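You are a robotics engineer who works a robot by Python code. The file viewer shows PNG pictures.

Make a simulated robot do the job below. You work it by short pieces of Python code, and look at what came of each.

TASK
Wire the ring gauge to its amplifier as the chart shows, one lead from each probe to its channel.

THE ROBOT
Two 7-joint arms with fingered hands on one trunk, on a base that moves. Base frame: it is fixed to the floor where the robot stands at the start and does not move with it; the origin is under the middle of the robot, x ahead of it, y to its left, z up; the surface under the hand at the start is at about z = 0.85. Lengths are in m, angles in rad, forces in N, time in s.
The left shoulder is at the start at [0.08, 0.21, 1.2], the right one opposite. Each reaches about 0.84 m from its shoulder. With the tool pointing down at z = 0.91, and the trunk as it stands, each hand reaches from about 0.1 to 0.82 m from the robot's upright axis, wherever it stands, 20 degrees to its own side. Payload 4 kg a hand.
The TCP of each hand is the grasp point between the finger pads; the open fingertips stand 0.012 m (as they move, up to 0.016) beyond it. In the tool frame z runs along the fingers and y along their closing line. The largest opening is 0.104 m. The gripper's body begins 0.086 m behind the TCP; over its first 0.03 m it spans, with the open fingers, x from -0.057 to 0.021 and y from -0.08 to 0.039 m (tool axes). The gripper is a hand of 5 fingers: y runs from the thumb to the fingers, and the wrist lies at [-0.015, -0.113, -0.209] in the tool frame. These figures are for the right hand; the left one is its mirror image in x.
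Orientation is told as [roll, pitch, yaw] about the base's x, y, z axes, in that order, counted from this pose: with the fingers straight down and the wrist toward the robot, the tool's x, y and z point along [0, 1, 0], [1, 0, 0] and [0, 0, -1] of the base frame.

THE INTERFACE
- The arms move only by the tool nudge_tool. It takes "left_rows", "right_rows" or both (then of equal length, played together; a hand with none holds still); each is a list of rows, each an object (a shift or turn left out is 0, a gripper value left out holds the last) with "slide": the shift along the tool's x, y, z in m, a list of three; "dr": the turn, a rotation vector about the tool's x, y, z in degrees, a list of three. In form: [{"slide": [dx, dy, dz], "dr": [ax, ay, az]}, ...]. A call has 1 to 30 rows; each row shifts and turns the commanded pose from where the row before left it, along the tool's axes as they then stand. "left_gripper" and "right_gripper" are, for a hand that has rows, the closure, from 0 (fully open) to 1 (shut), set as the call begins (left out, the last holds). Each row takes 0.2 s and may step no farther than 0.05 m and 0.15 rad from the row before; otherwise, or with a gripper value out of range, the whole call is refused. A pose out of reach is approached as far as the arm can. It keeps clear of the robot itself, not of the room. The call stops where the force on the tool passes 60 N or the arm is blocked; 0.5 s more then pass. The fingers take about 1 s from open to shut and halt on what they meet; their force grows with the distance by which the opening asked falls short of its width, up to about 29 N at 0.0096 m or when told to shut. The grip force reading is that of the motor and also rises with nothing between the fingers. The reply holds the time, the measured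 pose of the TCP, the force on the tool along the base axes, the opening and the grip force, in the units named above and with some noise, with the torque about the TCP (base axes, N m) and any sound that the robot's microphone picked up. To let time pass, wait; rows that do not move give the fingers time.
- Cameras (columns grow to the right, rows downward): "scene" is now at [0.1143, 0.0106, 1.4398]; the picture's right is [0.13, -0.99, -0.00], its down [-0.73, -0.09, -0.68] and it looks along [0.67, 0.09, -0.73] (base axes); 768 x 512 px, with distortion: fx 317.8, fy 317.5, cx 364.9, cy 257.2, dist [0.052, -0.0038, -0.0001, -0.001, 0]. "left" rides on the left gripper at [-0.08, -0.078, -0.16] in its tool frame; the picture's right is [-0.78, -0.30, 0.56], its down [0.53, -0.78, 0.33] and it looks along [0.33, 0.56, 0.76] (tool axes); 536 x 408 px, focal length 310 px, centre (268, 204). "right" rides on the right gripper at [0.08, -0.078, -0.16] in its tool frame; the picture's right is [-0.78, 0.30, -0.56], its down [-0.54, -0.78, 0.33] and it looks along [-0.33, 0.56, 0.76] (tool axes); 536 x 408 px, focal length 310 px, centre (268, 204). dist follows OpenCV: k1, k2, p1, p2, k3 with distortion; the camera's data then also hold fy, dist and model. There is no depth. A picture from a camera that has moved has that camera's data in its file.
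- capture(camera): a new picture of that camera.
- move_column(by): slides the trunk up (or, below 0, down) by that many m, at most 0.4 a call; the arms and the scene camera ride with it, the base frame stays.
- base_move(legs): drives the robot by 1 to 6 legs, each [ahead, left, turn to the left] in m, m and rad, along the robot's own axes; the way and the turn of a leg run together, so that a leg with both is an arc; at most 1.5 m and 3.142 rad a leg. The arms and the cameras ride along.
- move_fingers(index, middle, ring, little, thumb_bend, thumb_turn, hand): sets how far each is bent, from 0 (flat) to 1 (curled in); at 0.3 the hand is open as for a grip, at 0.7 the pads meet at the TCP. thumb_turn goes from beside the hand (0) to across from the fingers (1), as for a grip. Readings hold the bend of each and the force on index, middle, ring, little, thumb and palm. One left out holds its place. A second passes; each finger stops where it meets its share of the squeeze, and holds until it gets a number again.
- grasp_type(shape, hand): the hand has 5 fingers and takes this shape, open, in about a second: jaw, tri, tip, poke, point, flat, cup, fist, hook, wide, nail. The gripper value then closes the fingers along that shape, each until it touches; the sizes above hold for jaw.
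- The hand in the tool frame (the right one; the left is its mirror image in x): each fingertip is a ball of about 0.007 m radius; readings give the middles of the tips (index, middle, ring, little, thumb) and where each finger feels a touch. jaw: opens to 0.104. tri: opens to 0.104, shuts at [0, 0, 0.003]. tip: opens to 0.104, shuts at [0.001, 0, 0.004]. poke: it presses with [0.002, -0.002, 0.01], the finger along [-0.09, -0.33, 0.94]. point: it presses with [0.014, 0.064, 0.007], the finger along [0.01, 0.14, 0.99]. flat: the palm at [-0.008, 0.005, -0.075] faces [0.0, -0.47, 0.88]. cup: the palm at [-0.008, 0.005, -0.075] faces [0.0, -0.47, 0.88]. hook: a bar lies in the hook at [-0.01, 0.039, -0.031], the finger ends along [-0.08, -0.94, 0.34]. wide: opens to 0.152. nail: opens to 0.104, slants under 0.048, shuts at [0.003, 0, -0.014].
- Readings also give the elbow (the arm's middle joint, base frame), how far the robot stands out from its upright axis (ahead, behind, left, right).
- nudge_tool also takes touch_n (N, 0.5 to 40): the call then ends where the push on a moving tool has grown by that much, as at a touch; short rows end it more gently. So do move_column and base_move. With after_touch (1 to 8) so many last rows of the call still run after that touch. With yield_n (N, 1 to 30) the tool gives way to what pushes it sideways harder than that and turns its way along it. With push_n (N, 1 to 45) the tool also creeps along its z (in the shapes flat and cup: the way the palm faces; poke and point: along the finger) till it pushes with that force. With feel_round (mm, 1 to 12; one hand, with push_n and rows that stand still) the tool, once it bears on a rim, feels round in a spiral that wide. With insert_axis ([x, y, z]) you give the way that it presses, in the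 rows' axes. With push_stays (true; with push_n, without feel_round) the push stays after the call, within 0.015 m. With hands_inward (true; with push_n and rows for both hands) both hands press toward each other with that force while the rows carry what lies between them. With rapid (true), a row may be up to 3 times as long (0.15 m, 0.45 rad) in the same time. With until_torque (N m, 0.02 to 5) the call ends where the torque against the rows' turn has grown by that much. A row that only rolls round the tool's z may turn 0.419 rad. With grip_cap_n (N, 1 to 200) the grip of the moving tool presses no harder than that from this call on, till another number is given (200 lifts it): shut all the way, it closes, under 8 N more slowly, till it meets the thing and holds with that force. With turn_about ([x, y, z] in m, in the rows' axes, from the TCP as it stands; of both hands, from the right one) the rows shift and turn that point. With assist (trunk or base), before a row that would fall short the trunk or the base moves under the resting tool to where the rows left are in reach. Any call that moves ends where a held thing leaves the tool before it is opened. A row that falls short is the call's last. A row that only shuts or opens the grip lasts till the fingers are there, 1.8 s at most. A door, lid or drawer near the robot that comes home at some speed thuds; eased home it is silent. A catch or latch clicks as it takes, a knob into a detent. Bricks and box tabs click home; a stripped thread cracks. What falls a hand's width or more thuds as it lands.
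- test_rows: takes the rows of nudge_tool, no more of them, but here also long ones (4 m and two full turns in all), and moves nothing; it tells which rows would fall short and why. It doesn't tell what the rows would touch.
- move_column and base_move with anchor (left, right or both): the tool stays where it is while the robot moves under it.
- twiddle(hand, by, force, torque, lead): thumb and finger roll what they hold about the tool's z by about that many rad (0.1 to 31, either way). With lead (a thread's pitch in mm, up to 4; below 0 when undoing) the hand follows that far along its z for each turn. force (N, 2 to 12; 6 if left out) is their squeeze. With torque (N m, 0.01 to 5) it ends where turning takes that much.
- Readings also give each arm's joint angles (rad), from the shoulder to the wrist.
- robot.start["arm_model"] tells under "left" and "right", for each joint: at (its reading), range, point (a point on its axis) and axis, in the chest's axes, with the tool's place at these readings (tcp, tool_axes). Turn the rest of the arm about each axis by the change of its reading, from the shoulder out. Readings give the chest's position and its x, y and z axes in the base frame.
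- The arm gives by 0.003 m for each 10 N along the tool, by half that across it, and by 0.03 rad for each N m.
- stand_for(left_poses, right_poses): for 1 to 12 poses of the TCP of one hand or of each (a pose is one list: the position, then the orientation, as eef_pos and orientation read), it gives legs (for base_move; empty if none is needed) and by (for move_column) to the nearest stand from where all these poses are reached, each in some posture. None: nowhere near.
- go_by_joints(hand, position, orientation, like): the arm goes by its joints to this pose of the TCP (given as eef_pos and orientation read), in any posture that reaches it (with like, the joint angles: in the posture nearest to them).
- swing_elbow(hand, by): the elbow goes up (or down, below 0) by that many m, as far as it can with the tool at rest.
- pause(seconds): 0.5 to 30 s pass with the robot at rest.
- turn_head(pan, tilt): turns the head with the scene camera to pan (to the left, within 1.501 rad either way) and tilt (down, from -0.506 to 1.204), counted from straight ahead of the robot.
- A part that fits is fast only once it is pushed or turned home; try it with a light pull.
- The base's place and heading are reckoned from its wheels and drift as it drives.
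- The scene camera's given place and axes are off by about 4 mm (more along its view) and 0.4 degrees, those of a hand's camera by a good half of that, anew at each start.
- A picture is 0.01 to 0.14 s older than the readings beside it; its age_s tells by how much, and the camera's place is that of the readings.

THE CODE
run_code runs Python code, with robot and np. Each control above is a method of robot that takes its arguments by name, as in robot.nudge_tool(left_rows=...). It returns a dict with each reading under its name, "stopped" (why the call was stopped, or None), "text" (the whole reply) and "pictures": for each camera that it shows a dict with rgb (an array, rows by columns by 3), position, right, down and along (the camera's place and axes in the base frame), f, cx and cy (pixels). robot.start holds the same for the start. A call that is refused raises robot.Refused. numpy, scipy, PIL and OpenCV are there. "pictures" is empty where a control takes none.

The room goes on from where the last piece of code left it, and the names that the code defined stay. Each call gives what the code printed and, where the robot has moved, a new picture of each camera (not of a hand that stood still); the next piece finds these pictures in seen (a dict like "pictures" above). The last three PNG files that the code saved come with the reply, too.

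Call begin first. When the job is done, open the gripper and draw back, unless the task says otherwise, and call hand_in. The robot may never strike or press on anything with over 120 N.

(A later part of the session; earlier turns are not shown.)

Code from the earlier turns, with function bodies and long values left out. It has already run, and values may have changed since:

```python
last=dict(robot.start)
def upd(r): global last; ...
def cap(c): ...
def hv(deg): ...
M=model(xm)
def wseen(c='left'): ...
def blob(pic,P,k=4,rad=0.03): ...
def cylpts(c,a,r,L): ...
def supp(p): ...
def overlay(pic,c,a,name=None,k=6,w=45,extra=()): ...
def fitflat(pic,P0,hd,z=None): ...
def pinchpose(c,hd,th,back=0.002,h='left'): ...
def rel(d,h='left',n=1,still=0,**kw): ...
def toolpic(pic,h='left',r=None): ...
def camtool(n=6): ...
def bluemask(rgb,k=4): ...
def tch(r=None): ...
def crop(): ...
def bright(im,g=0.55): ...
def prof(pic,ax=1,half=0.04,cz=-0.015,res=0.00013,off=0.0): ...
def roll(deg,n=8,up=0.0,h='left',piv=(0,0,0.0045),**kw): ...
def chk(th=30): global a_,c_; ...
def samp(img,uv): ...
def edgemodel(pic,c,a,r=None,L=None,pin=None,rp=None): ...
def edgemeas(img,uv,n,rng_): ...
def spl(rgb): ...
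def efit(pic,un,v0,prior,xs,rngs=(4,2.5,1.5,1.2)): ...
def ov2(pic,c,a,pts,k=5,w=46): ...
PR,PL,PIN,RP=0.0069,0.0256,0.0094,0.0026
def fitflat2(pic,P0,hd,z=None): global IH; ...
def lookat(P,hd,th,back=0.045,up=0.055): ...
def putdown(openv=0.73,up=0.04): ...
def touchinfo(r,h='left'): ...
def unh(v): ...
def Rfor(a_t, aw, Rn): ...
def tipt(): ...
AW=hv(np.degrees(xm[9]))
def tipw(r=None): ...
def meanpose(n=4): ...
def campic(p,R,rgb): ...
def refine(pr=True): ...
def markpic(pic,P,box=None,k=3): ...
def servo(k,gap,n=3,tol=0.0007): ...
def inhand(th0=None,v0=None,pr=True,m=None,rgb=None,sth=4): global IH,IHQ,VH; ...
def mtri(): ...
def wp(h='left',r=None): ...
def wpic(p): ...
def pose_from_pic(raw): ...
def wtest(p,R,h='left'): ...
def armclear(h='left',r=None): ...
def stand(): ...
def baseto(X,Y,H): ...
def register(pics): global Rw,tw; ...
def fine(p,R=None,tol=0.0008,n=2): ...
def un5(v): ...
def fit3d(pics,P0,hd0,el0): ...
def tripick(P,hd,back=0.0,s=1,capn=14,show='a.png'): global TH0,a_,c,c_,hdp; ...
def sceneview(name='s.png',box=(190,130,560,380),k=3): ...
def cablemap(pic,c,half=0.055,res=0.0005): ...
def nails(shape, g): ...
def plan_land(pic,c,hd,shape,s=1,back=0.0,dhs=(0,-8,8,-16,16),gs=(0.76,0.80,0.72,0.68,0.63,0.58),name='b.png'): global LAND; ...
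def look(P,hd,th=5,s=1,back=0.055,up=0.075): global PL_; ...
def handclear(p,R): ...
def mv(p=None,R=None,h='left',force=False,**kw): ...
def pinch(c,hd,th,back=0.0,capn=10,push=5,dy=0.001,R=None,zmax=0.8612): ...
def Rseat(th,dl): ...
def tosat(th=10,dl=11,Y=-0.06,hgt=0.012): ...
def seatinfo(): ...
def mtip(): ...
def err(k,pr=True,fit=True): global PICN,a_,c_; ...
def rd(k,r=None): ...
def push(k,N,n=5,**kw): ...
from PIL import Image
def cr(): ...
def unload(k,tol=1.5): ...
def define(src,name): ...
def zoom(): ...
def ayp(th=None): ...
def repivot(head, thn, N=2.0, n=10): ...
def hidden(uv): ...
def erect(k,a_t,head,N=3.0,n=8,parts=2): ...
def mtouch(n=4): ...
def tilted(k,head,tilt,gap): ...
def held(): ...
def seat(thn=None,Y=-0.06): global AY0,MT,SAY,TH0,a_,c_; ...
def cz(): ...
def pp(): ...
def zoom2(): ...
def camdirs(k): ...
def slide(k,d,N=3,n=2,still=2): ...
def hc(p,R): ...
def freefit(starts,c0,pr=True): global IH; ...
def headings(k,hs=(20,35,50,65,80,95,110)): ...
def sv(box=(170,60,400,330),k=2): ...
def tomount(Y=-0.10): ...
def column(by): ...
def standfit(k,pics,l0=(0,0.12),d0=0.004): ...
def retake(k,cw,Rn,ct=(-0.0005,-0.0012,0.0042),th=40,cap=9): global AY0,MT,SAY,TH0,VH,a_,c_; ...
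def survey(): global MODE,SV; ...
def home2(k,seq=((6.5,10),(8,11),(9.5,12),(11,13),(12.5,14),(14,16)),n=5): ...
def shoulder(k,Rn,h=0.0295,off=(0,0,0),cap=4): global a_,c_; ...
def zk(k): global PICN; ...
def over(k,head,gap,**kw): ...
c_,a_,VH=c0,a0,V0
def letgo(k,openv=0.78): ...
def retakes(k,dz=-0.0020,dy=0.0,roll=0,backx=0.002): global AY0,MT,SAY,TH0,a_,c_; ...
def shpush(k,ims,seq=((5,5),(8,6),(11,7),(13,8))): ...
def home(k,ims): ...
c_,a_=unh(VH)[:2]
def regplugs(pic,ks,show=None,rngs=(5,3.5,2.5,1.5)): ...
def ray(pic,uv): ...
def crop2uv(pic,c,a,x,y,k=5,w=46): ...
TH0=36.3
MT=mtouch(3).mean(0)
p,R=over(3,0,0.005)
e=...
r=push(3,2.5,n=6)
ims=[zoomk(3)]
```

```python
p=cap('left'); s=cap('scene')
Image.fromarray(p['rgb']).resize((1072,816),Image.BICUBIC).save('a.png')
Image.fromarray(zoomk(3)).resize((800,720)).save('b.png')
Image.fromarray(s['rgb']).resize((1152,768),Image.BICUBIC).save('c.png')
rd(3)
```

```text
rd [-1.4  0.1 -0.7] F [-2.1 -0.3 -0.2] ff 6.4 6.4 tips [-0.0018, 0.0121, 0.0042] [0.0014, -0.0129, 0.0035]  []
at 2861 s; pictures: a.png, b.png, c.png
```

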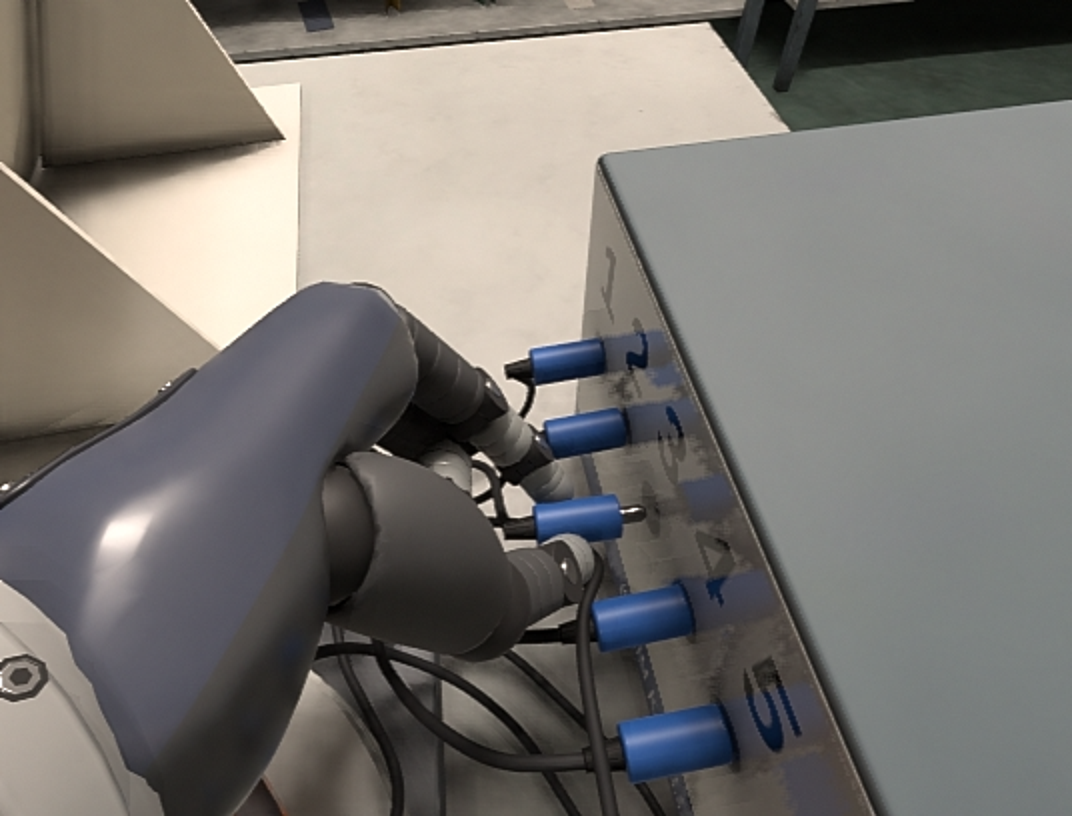

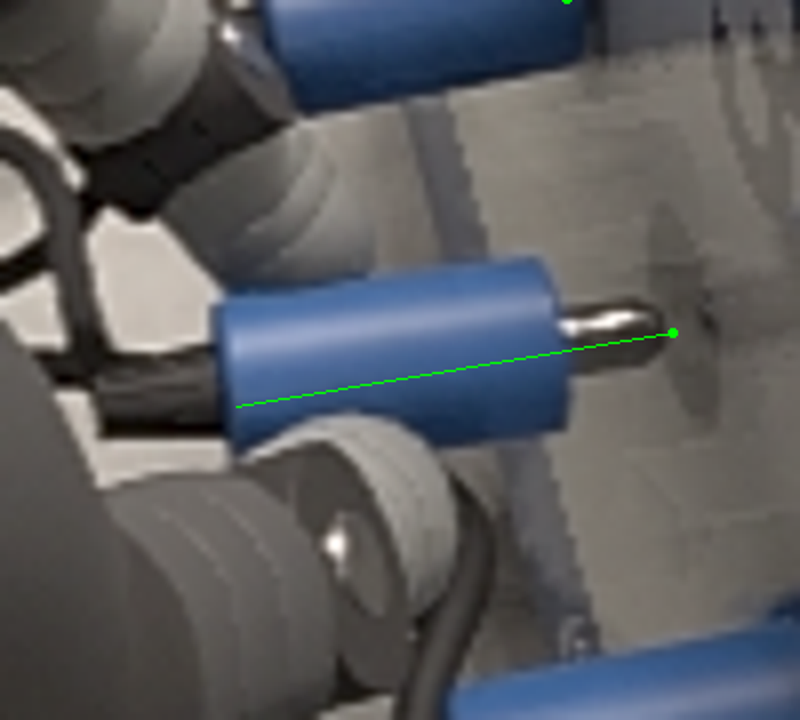

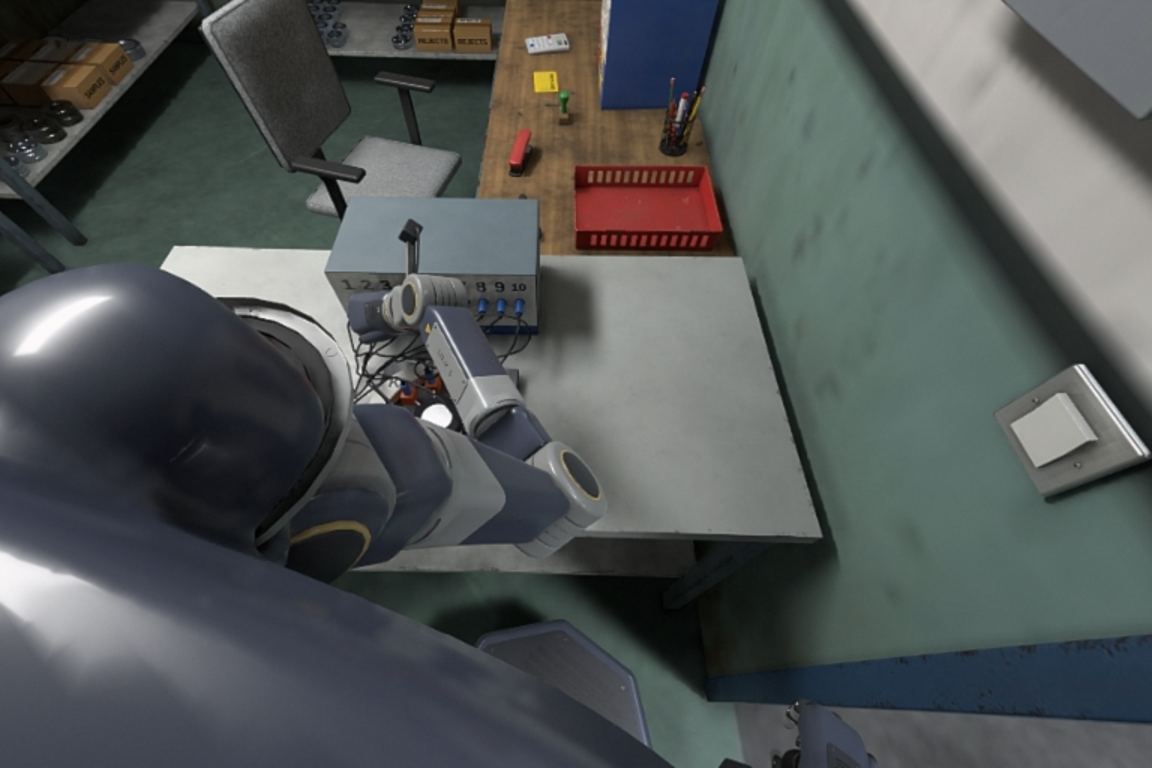

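```python
r=push(3,4,n=5,grip_cap_n=9);o,v,u=cerr(3);ims=[zoomk(3)]
Image.fromarray(ims[0]).resize((800,720)).save('b.png')
```

```text
rd [ 1.  -0.7 -0.7] F [-2.2  0.1  0.3] ff 8.6 8.9 tips [-0.0013, 0.0105, 0.0038] [0.0021, -0.0125, 0.0026]  []
  middle: view -0.4 across -0.6 depth -0.9 mm; lean across -4.9, th 38.4 (43, 0.12)
at 2862 s; pictures: scene, b.png
```

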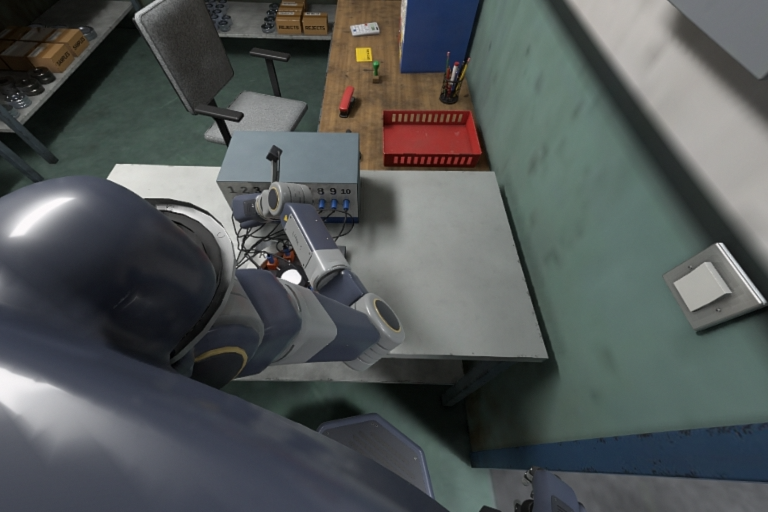

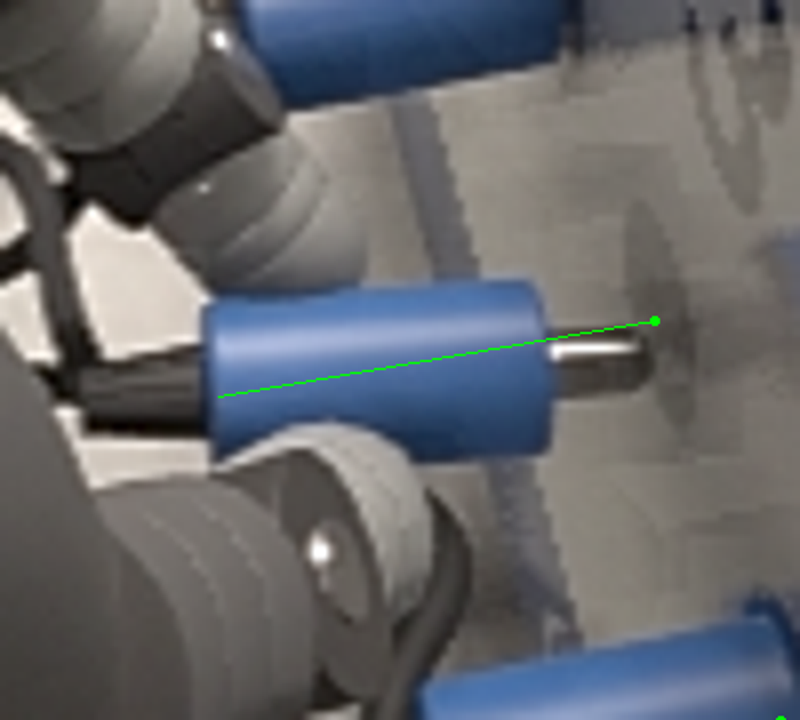

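```python
unload(3)
rel(-AW*0.004,n=2,grip_cap_n=7)
o,v,u=cerr(3)
```

```text
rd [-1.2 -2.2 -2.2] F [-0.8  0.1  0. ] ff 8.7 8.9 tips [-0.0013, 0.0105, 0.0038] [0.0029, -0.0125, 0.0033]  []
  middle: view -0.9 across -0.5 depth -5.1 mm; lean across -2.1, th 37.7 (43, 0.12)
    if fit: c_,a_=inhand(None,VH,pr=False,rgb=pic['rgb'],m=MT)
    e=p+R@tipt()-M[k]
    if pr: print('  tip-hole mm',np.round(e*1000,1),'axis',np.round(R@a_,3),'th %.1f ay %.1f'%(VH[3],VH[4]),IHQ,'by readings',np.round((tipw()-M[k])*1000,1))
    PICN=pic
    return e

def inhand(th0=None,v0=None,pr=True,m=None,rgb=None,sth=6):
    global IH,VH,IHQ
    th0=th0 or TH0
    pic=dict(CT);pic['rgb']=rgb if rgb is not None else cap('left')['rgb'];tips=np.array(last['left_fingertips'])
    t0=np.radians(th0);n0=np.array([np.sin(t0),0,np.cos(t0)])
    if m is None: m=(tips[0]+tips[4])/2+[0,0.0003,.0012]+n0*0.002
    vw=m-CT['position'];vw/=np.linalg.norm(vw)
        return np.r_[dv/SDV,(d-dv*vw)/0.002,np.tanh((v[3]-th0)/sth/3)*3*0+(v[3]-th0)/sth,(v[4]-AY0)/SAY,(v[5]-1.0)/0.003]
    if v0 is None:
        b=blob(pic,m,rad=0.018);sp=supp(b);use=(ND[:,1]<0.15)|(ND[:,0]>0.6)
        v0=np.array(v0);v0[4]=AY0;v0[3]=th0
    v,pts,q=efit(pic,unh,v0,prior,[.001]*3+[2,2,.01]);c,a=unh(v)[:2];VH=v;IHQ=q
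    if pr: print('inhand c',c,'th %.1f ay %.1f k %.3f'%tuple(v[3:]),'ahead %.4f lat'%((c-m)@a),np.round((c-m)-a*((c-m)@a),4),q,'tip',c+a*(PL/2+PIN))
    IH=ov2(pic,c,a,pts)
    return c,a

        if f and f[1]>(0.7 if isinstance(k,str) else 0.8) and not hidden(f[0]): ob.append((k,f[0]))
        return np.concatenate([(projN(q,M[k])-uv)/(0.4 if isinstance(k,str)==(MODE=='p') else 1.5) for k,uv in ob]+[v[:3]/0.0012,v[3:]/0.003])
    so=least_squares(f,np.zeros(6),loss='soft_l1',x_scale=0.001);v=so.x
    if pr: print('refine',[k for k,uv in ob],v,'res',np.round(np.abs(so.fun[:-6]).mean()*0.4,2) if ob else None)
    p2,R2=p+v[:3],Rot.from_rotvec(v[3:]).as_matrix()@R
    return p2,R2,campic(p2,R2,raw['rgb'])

at 2865 s; pictures: scene, left
```

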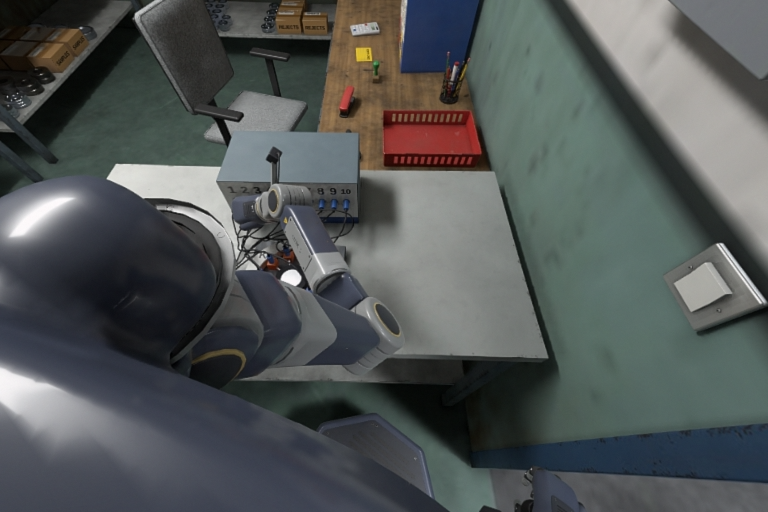

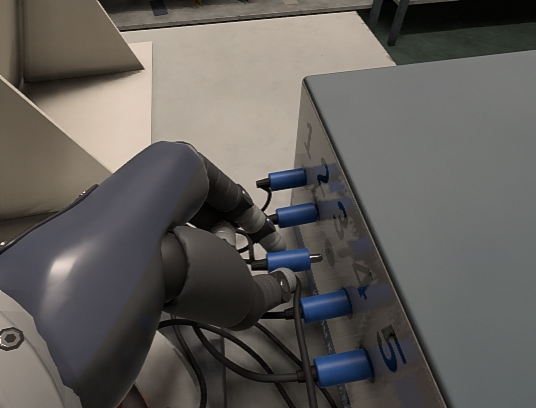

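```python
for i in range(3):
    p,R,pic=refine(pr=True);PICN=pic
    vv=regplugs(pic,[1,4,5],show='a.png')
    c,a=inhand(TH0,VH,pr=True,rgb=pic['rgb'],m=MT,sth=2)
    tip=p+R@(c+a*(PL/2+PIN))
    v,u=camdirs(3)
    e=tip-(M[3]+vv)
    print('tip-hole',np.round(e*1000,1),'view %.1f across %.1f'%(e@v*1000,e@u*1000),'axis',np.round(R@a,3))
print(mtouch(3), last['left_fingertips'])
Image.fromarray(IH).save('b.png')
```

```text
refine [3] [-0.0006 -0.0001 -0.0002 -0.      0.0001 -0.    ] res 0.03
seen minus model [ 1.1  0.7 -0.2]
inhand c [-0.0035 -0.0028  0.0078] th 37.5 ay -8.4 k 1.000 ahead 0.0050 lat [ 0.0007 -0.002   0.0004] (43, 0.12) tip [-0.0209 -0.006   0.0212]
tip-hole [-6.2 -2.1  0.2] view -1.0 across -1.9 axis [ 0.999 -0.03  -0.029]
refine [3] [-0.0006 -0.0001 -0.0002 -0.      0.0001 -0.    ] res 0.03
seen minus model [ 1.1  0.7 -0.3]
inhand c [-0.0035 -0.0028  0.0078] th 37.7 ay -8.3 k 1.000 ahead 0.0050 lat [ 0.0006 -0.002   0.0003] (43, 0.12) tip [-0.0209 -0.006   0.0212]
tip-hole [-6.2 -2.1  0.2] view -1.0 across -1.9 axis [ 0.999 -0.029 -0.034]
refine [3] [-0.0006 -0.0001 -0.0002 -0.      0.0001 -0.    ] res 0.03
seen minus model [ 1.   0.7 -0.2]
inhand c [-0.0035 -0.0028  0.0078] th 37.7 ay -8.3 k 1.000 ahead 0.0050 lat [ 0.0007 -0.002   0.0004] (43, 0.12) tip [-0.0209 -0.006   0.0212]
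tip-hole [-6.1 -2.1  0.1] view -1.0 across -1.9 axis [ 0.999 -0.029 -0.034]
[[-0.0005  0.0063  0.0049]
 [ 0.0004 -0.007   0.0039]] [[-0.0013, 0.0105, 0.0038], [0.0089, -0.0018, -0.059], [0.0253, -0.0041, -0.0649], [0.0367, -0.006, -0.0696], [0.0022, -0.0122, 0.0023]]
at 2866 s; pictures: scene, a.png, b.png
```

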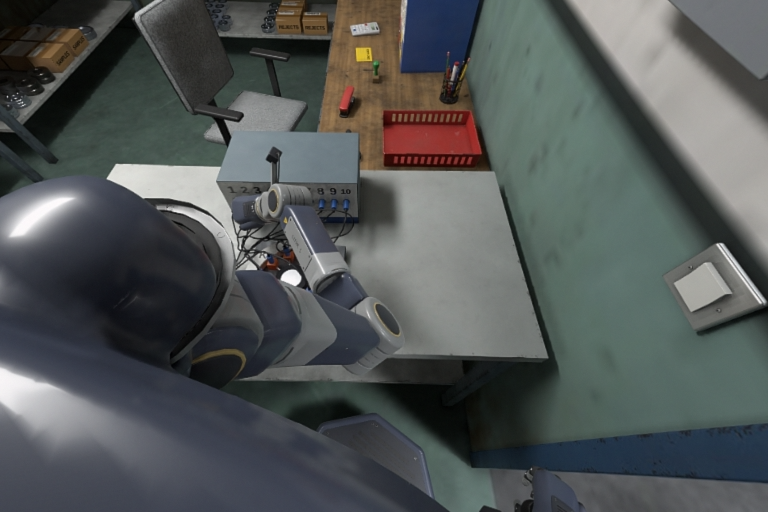

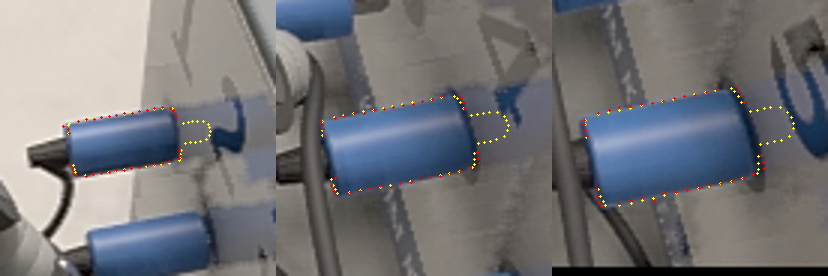

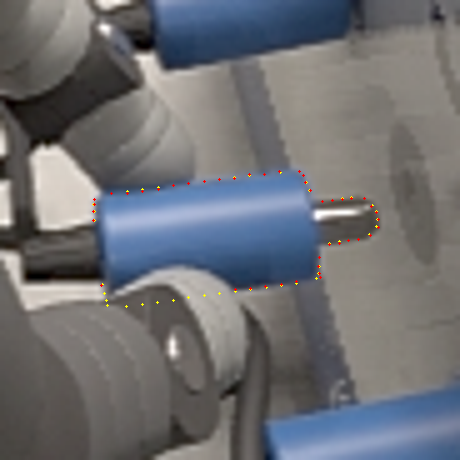

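```python
def e3():
    global PICN,c_,a_
    p,R,pic=refine(pr=False);PICN=pic
    vv=regplugs(pic,[1,4,5])
    c_,a_=inhand(TH0,VH,pr=False,rgb=pic['rgb'],m=MT,sth=2)
    v,u=camdirs(3);e=p+R@tipt()-(M[3]+vv*[0.5,1,1])
    print('tip-hole depth %.1f view %.1f across %.1f'%(e@AW*1000,e@v*1000,e@u*1000),'axis',np.round(R@a_,3))
    return e,v,u
for i in range(3):
    e,v,u=e3()
    d=-(e@v+0.003)*v-(e@u)*u
    if np.linalg.norm(d)<0.0006: break
    rel(d*(1 if i==0 else 0.8),n=2,still=2)
ims=[zoomk(3)]
o,v,u=enter(3,ims);e3()
Image.fromarray(np.hstack(ims)).resize((1200,540)).save('b.png')
```

```text
seen minus model [ 1.   0.7 -0.2]
tip-hole depth -5.8 view -1.1 across -1.2 axis [ 0.999 -0.02  -0.024]
seen minus model [0.9 0.2 0.2]
tip-hole depth -6.0 view -1.9 across -0.1 axis [ 0.999 -0.018 -0.028]
seen minus model [ 1.3  0.8 -0.9]
tip-hole depth -6.0 view -3.5 across 0.2 axis [ 1.    -0.022 -0.023]
  rd [-0.2 -0.7  2. ] F [-1.9 -0.5 -0.1] ff 6.4 6.4 tips [-0.0013, 0.0105, 0.0038] [0.0034, -0.0122, 0.003]  []
  middle: view -3.6 across 1.6 depth -0.1 mm; lean across -3.4, th 37.8 (43, 0.15)
seen minus model [1.5 0.6 0.5]
tip-hole depth -0.9 view -3.1 across -0.5 axis [ 0.998 -0.053 -0.038]
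at 2871 s; pictures: scene, left, b.png
```

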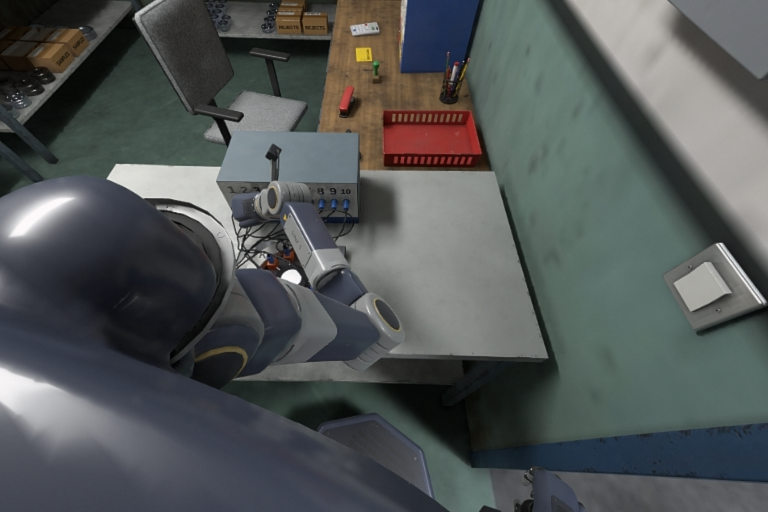

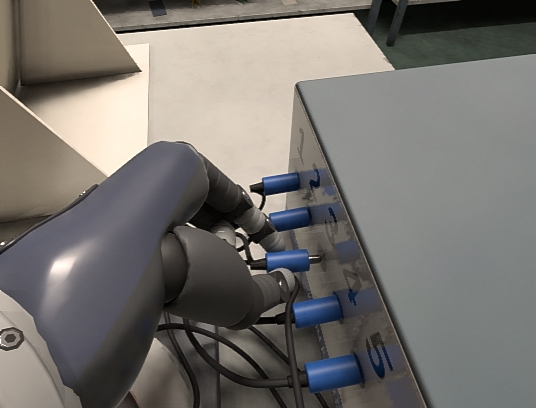

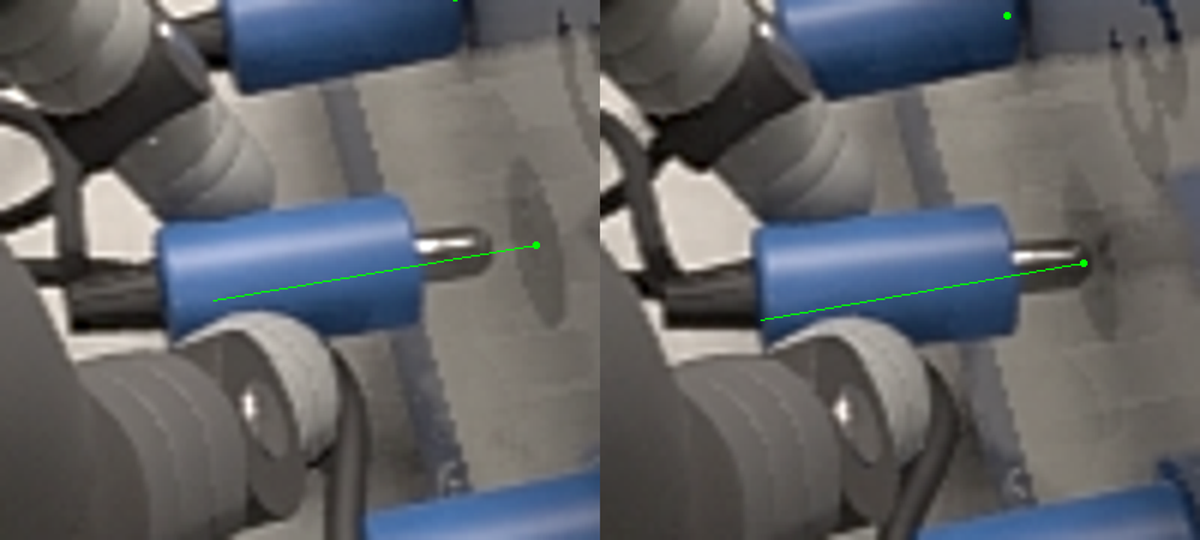

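```python
ims=[]
r=push(3,4.5,n=6,grip_cap_n=9);e,v,u=e3();ims.append(zoomk(3));touchinfo(r)
r=push(3,4.5,n=6,grip_cap_n=9);e,v,u=e3();ims.append(zoomk(3));touchinfo(r)
Image.fromarray(np.hstack(ims)).resize((1200,540)).save('b.png')
```

```text
rd [ 1.5 -0.8  2.4] F [-2.7 -0.2  0.1] ff 8.5 7.6 tips [-0.0018, 0.0111, 0.0054] [0.0017, -0.0114, 0.0029]  []
seen minus model [ 1.7  0.2 -0.6]
tip-hole depth 1.2 view -0.5 across 0.2 axis [ 0.994 -0.059 -0.088]
  pp [0.8261 0.153  0.9494] F [-2.7 -0.2  0.1] ff [8.5, 0.0, 0.0, 0.1, 7.6, 0.0] touch [(0, [-0.0008, 0.0067, 0.0049]), (4, [0.0019, -0.0065, 0.004])] 
  rd [ 1.9 -0.6  1.7] F [-3.7  0.6  0.4] ff 8.8 7.6 tips [-0.0018, 0.0111, 0.0054] [0.0017, -0.0114, 0.0029]  []
seen minus model [ 1.5  0.1 -1.2]
tip-hole depth 1.5 view -2.2 across 0.1 axis [ 0.995 -0.073 -0.064]
  pp [0.8258 0.1528 0.951 ] F [-3.7  0.6  0.4] ff [8.8, 0.0, 0.1, 0.0, 7.6, 0.1] touch [(0, [-0.0012, 0.0075, 0.0051]), (4, [0.0023, -0.0065, 0.0039])]
at 2874 s; pictures: scene, b.png
```

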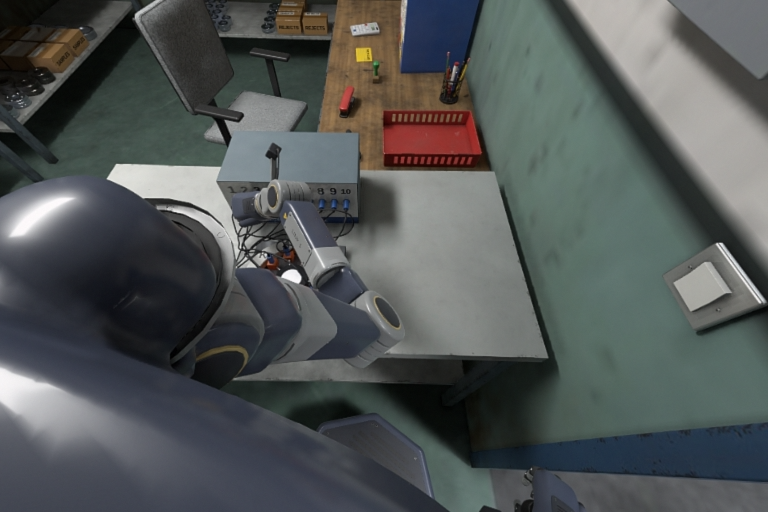

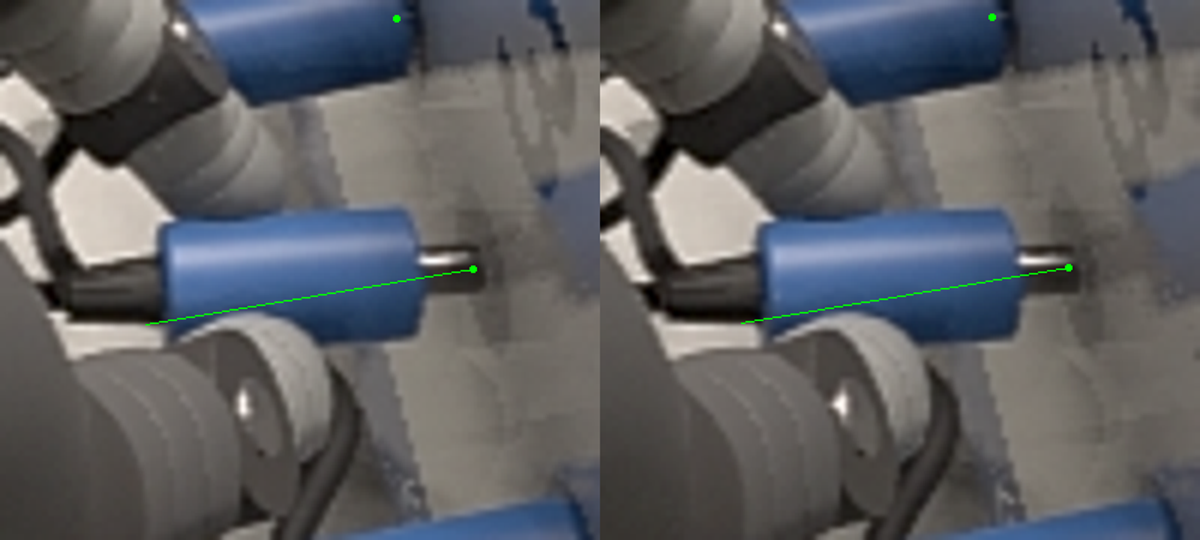

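```python
ims=[]
slide(3,-0.0018*u+0.0004*v,N=4,n=2,still=2);e,v,u=e3();ims.append(zoomk(3))
r=push(3,5,n=5,grip_cap_n=9);e,v,u=e3();ims.append(zoomk(3));touchinfo(r)
Image.fromarray(np.hstack(ims)).resize((1200,540)).save('b.png')
```

```text
rd [ 2.2 -1.3  1.2] F [-3.9  0.7  0.6] ff 9.5 8.0 tips [-0.0018, 0.0111, 0.0054] [0.0017, -0.0114, 0.0029]  []
seen minus model [1.1 0.4 0.4]
tip-hole depth 1.5 view -1.5 across 0.1 axis [ 0.997 -0.048 -0.057]
  rd [ 2.9 -0.2  1.6] F [-4.8  0.7  0.4] ff 9.4 8.1 tips [-0.0018, 0.0111, 0.0054] [0.0017, -0.0114, 0.0029]  []
seen minus model [0.9 0.4 0.4]
tip-hole depth 1.6 view -2.2 across 0.1 axis [ 0.997 -0.06  -0.054]
  pp [0.8269 0.1529 0.9496] F [-4.8  0.7  0.4] ff [9.4, 0.0, 0.0, 0.0, 8.1, 0.1] touch [(0, [-0.0005, 0.007, 0.005]), (4, [0.002, -0.0066, 0.0043])]
at 2876 s; pictures: scene, b.png
```

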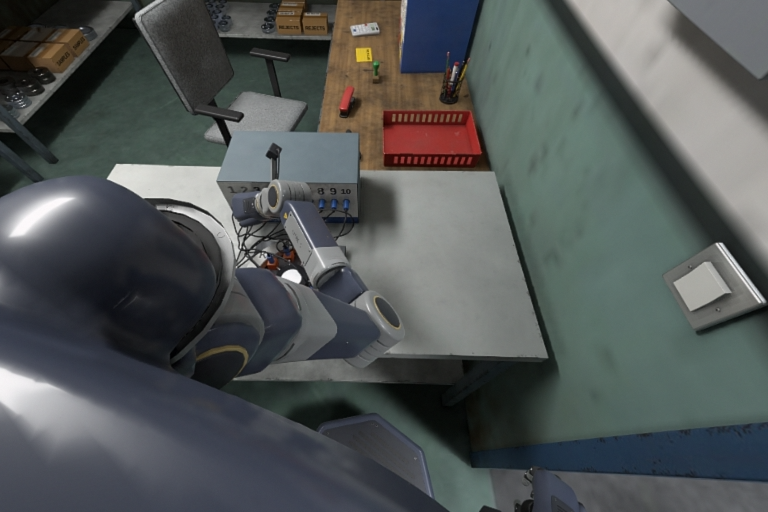

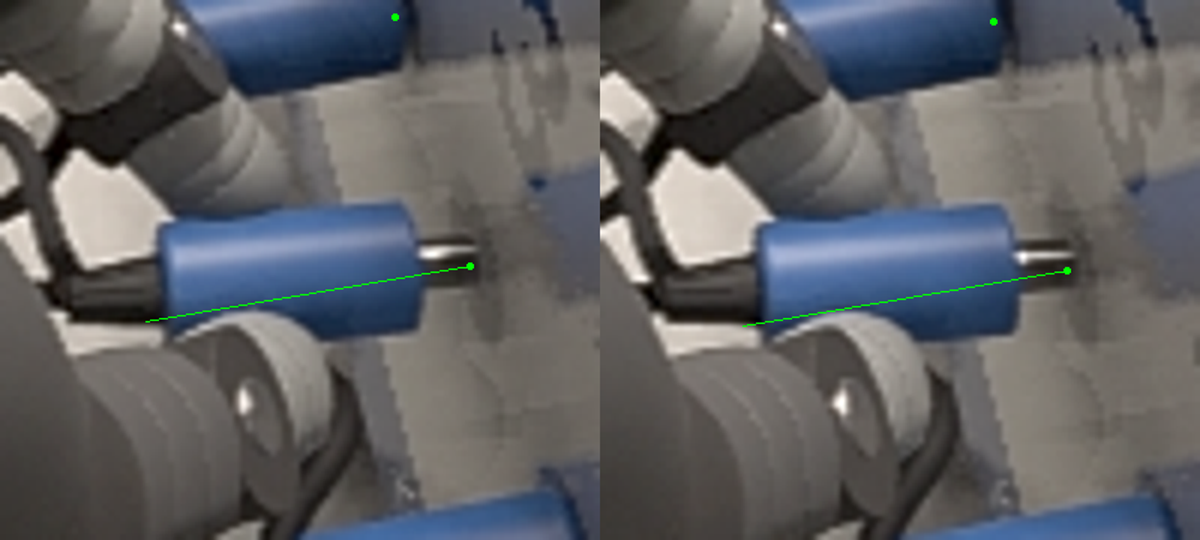

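```python
ims=[]
slide(3,-0.0018*u,N=5.5,n=2,still=3);e,v,u=e3();ims.append(zoomk(3));touchinfo(last)
Image.fromarray(np.hstack(ims)).resize((600,540)).save('b.png')
```

```text
rd [ 2.5 -2.1  1.4] F [-4.9  2.   0.8] ff 10.0 8.1 tips [-0.0018, 0.0111, 0.0054] [0.0017, -0.0114, 0.0029]  []
seen minus model [ 0.2 -0.1 -1.2]
tip-hole depth 1.3 view -2.2 across 0.1 axis [ 0.999 -0.033 -0.035]
  pp [0.8269 0.1514 0.949 ] F [-4.9  2.   0.8] ff [10.0, 0.0, 0.0, 0.1, 8.1, 0.0] touch [(0, [-0.0012, 0.0073, 0.0049]), (4, [0.0017, -0.0055, 0.0043])]
at 2877 s; pictures: scene, b.png
```

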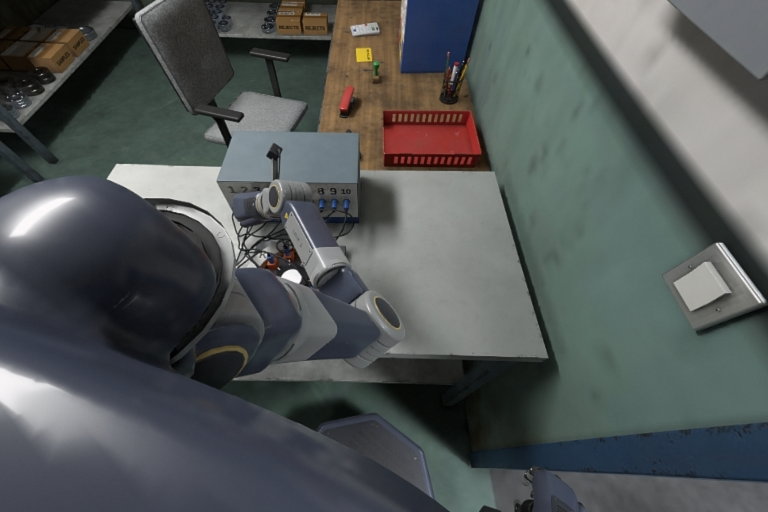

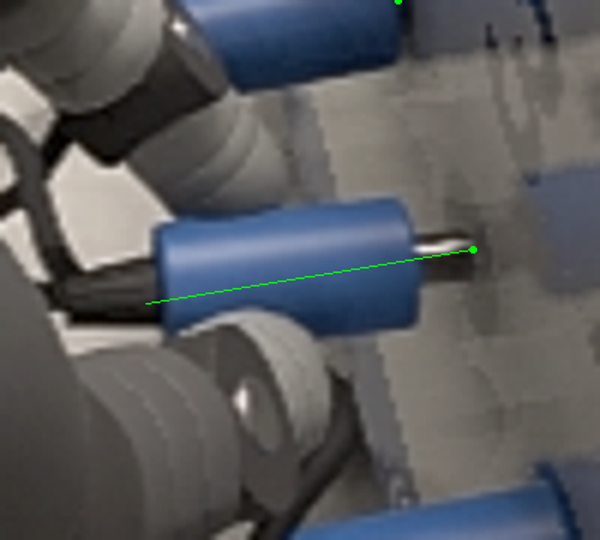

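```python
ims=[]
slide(3,0.0007*u,N=5.5,n=1,still=2)
r=push(3,7,n=5,grip_cap_n=10.5);e,v,u=e3();ims.append(zoomk(3));touchinfo(r)
Image.fromarray(np.hstack(ims)).resize((600,540)).save('b.png')
```

```text
rd [ 2.6 -1.4  2.1] F [-4.8  1.5  0.7] ff 10.0 8.0 tips [-0.0018, 0.0111, 0.0054] [0.0017, -0.0114, 0.0029]  []
  rd [ 2.3 -0.6  2.2] F [-5.6  1.   1. ] ff 11.0 9.7 tips [-0.0014, 0.0111, 0.0047] [0.0026, -0.0112, 0.0029]  []
seen minus model [ 0.9  0.2 -0.8]
tip-hole depth 2.2 view -1.0 across 0.1 axis [ 0.998 -0.035 -0.053]
  pp [0.8266 0.1522 0.9491] F [-5.6  1.   1. ] ff [11.0, 0.0, 0.0, 0.1, 9.7, 0.0] touch [(0, [0.0003, 0.0072, 0.0043]), (4, [0.0033, -0.006, 0.0035])]
at 2879 s; pictures: scene, b.png
```

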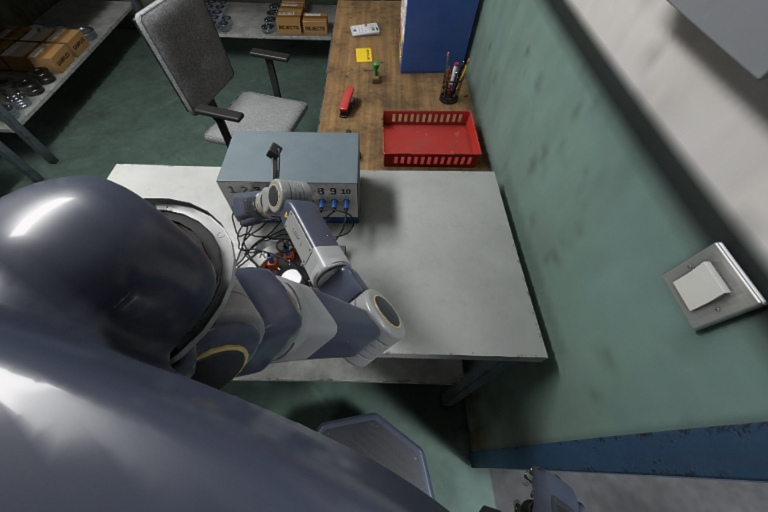

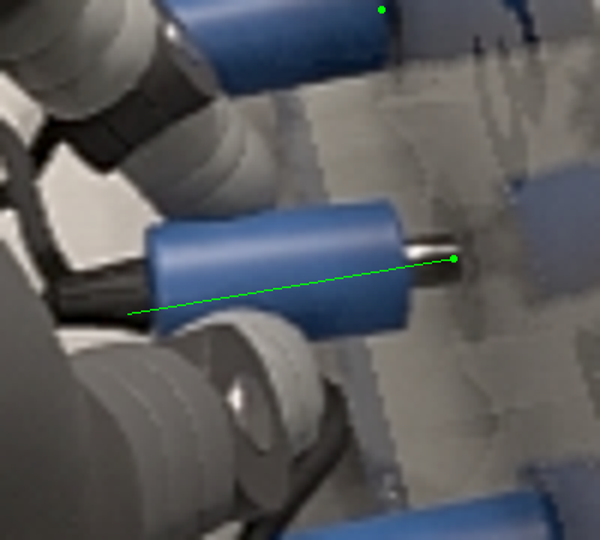

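```python
ims=[]
r=push(3,8.5,n=7,grip_cap_n=12.5);e,v,u=e3();ims.append(zoomk(3));touchinfo(r)
Image.fromarray(np.hstack(ims)).resize((600,540)).save('b.png')
Image.fromarray(PICN['rgb']).resize((1072,816),Image.BICUBIC).save('a.png')
```

```text
rd [ 3.7 -0.1  0.3] F [-6.7  1.2  0.8] ff 13.9 12.6 tips [-0.0014, 0.0111, 0.0047] [0.0026, -0.0112, 0.0029]  []
seen minus model [ 0.4  0.5 -1.1]
tip-hole depth 3.3 view -1.0 across 0.1 axis [ 0.998 -0.033 -0.045]
  pp [0.8288 0.1524 0.9487] F [-6.7  1.2  0.8] ff [13.9, 0.0, 0.1, 0.1, 12.6, 0.0] touch [(0, [0.0004, 0.0075, 0.0046]), (4, [0.003, -0.0062, 0.0042])]
at 2881 s; pictures: scene, b.png, a.png
```

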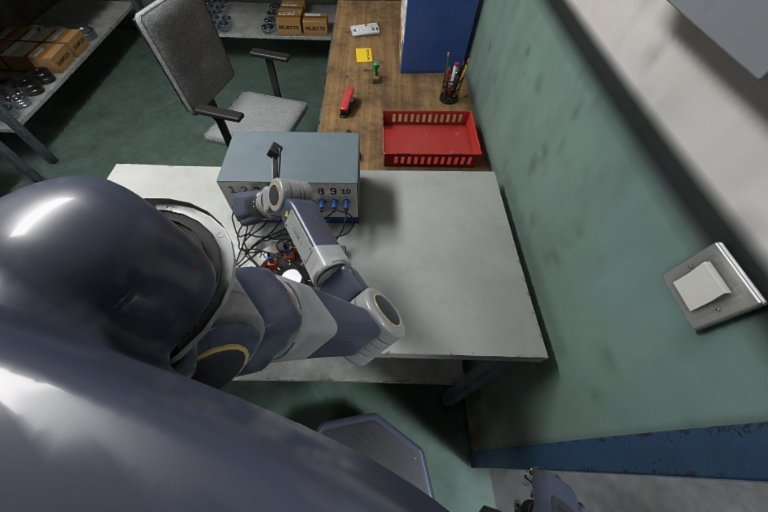

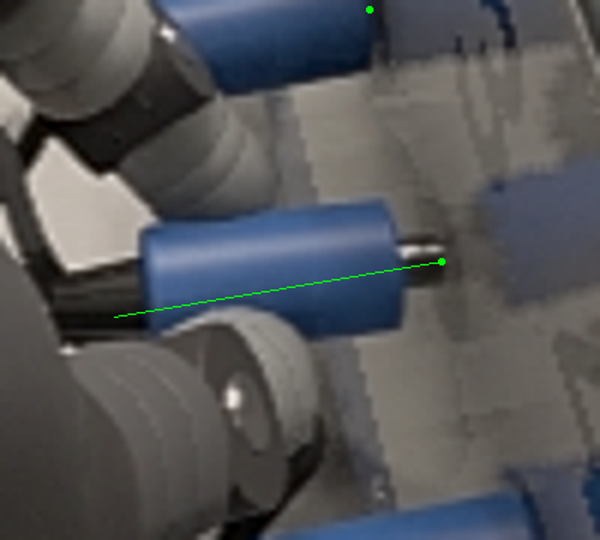

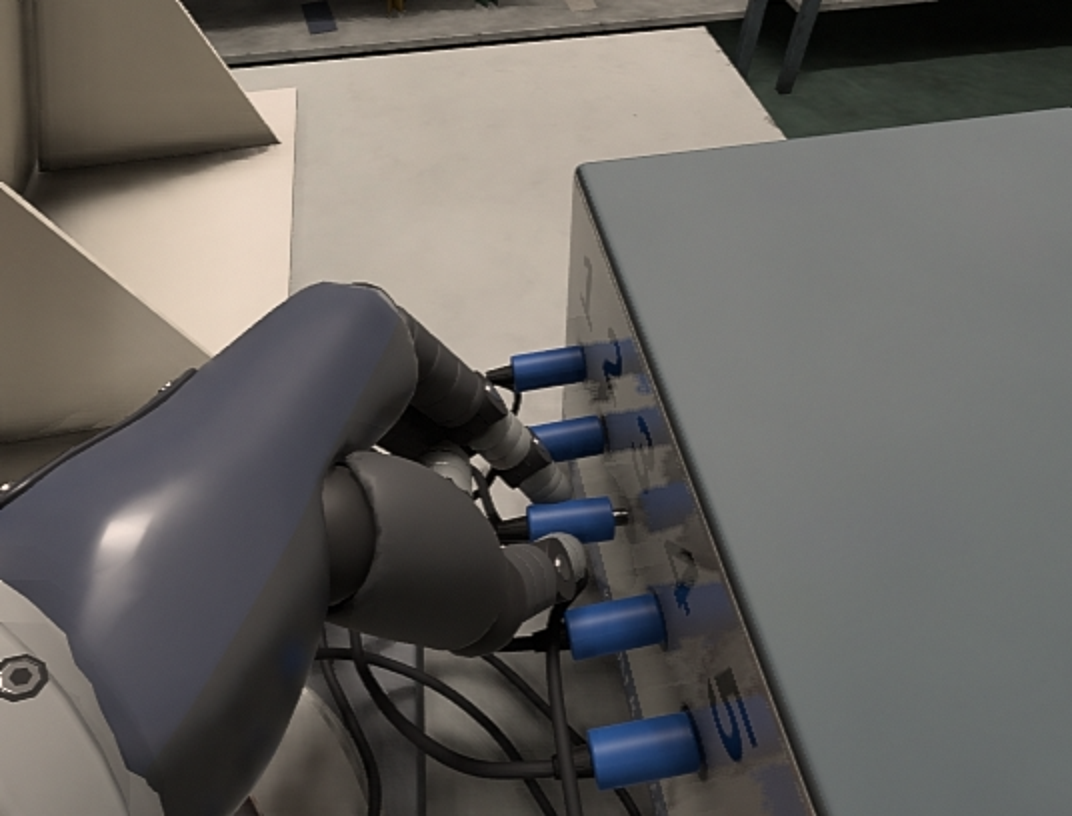

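```python
ims=[]
ok=home2(3,seq=((9.5,14),(10.5,15.5),(11.5,16.5),(13,18.5),(14.5,20)));print(ok);touchinfo(last)
p=cap('left')
Image.fromarray(p['rgb'][170:370,200:400]).resize((800,800),Image.BICUBIC).save('a.png')
```

```text
rd [ 5.  -0.4  0.2] F [-7.8  2.   0.3] ff 14.2 13.2 tips [-0.0028, 0.0112, 0.0051] [0.0048, -0.0095, 0.0013]  []
  scissored
False
  pp [0.8307 0.1519 0.9485] F [-7.8  2.   0.3] ff [14.2, 0.1, 0.0, 0.0, 13.2, 0.1] touch [(0, [-0.0009, 0.0075, 0.0049]), (4, [0.003, -0.0048, 0.0033])]
at 2882 s; pictures: scene, a.png
```

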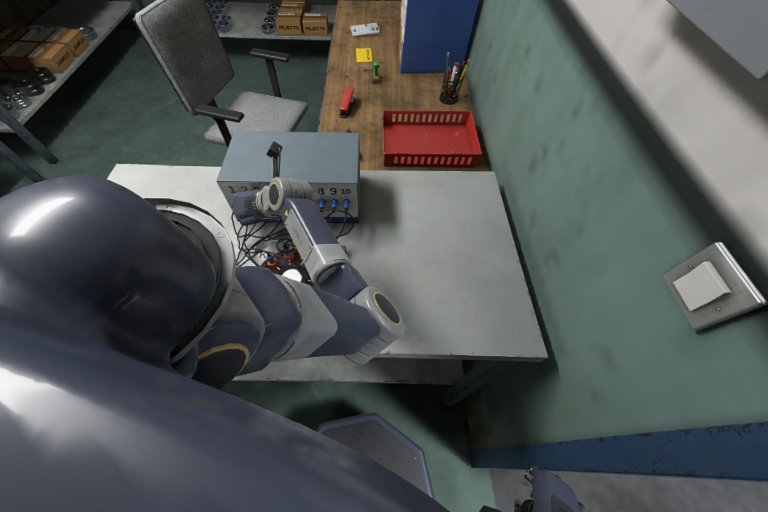

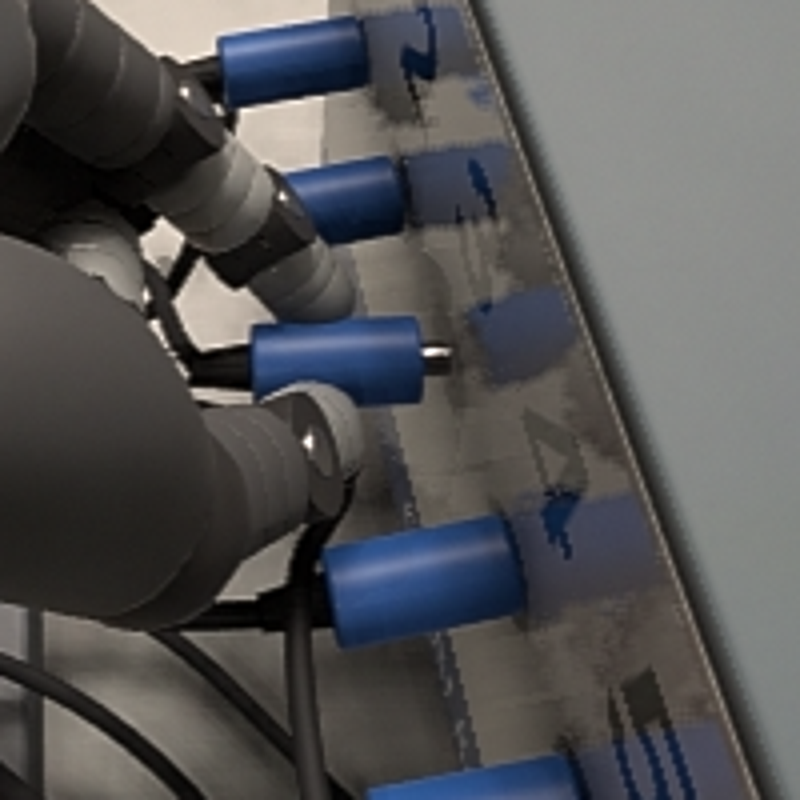

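```python
rel(-AW*0.0015,n=2,grip_cap_n=7);unload(3);touchinfo(last)
r=upd(robot.nudge_tool(left_rows=[{}]*4,grip_cap_n=3));touchinfo(r);rd(3)
MT=mtouch(3).mean(0);SAY=5
e,v,u=e3();print(VH)
Image.fromarray(PICN['rgb'][170:370,200:400]).resize((800,800),Image.BICUBIC).save('a.png')
```

```text
rd [ 3.4 -2.6  1.2] F [-0.3  1.2  1.1] ff 9.7 8.6 tips [-0.0004, 0.0111, 0.0057] [0.0037, -0.0113, 0.0028]  []
  pp [0.8291 0.1499 0.9493] F [-0.3  1.2  1.1] ff [9.7, 0.0, 0.0, 0.0, 8.6, 0.1] touch [(0, [0.0002, 0.0069, 0.0061]), (4, [0.0041, -0.0062, 0.0039])] 
  pp [0.829  0.1499 0.9491] F [-0.6  1.1  0.9] ff [6.8, 0.1, 0.1, 0.0, 6.2, 0.0] touch [(0, [0.0008, 0.0067, 0.0065]), (4, [0.0044, -0.0064, 0.0039])] 
  rd [ 3.3 -2.7  1. ] F [-0.6  1.1  0.9] ff 6.8 6.2 tips [-0.0004, 0.0111, 0.0057] [0.0036, -0.0121, 0.0027]  []
seen minus model [ 1.8  1.  -0.8]
tip-hole depth 4.6 view 0.4 across 0.1 axis [0.999 0.041 0.006]
[-0.0003 -0.0015  0.0087 35.52   -4.3628  0.9989]
at 2888 s; pictures: scene, a.png
```

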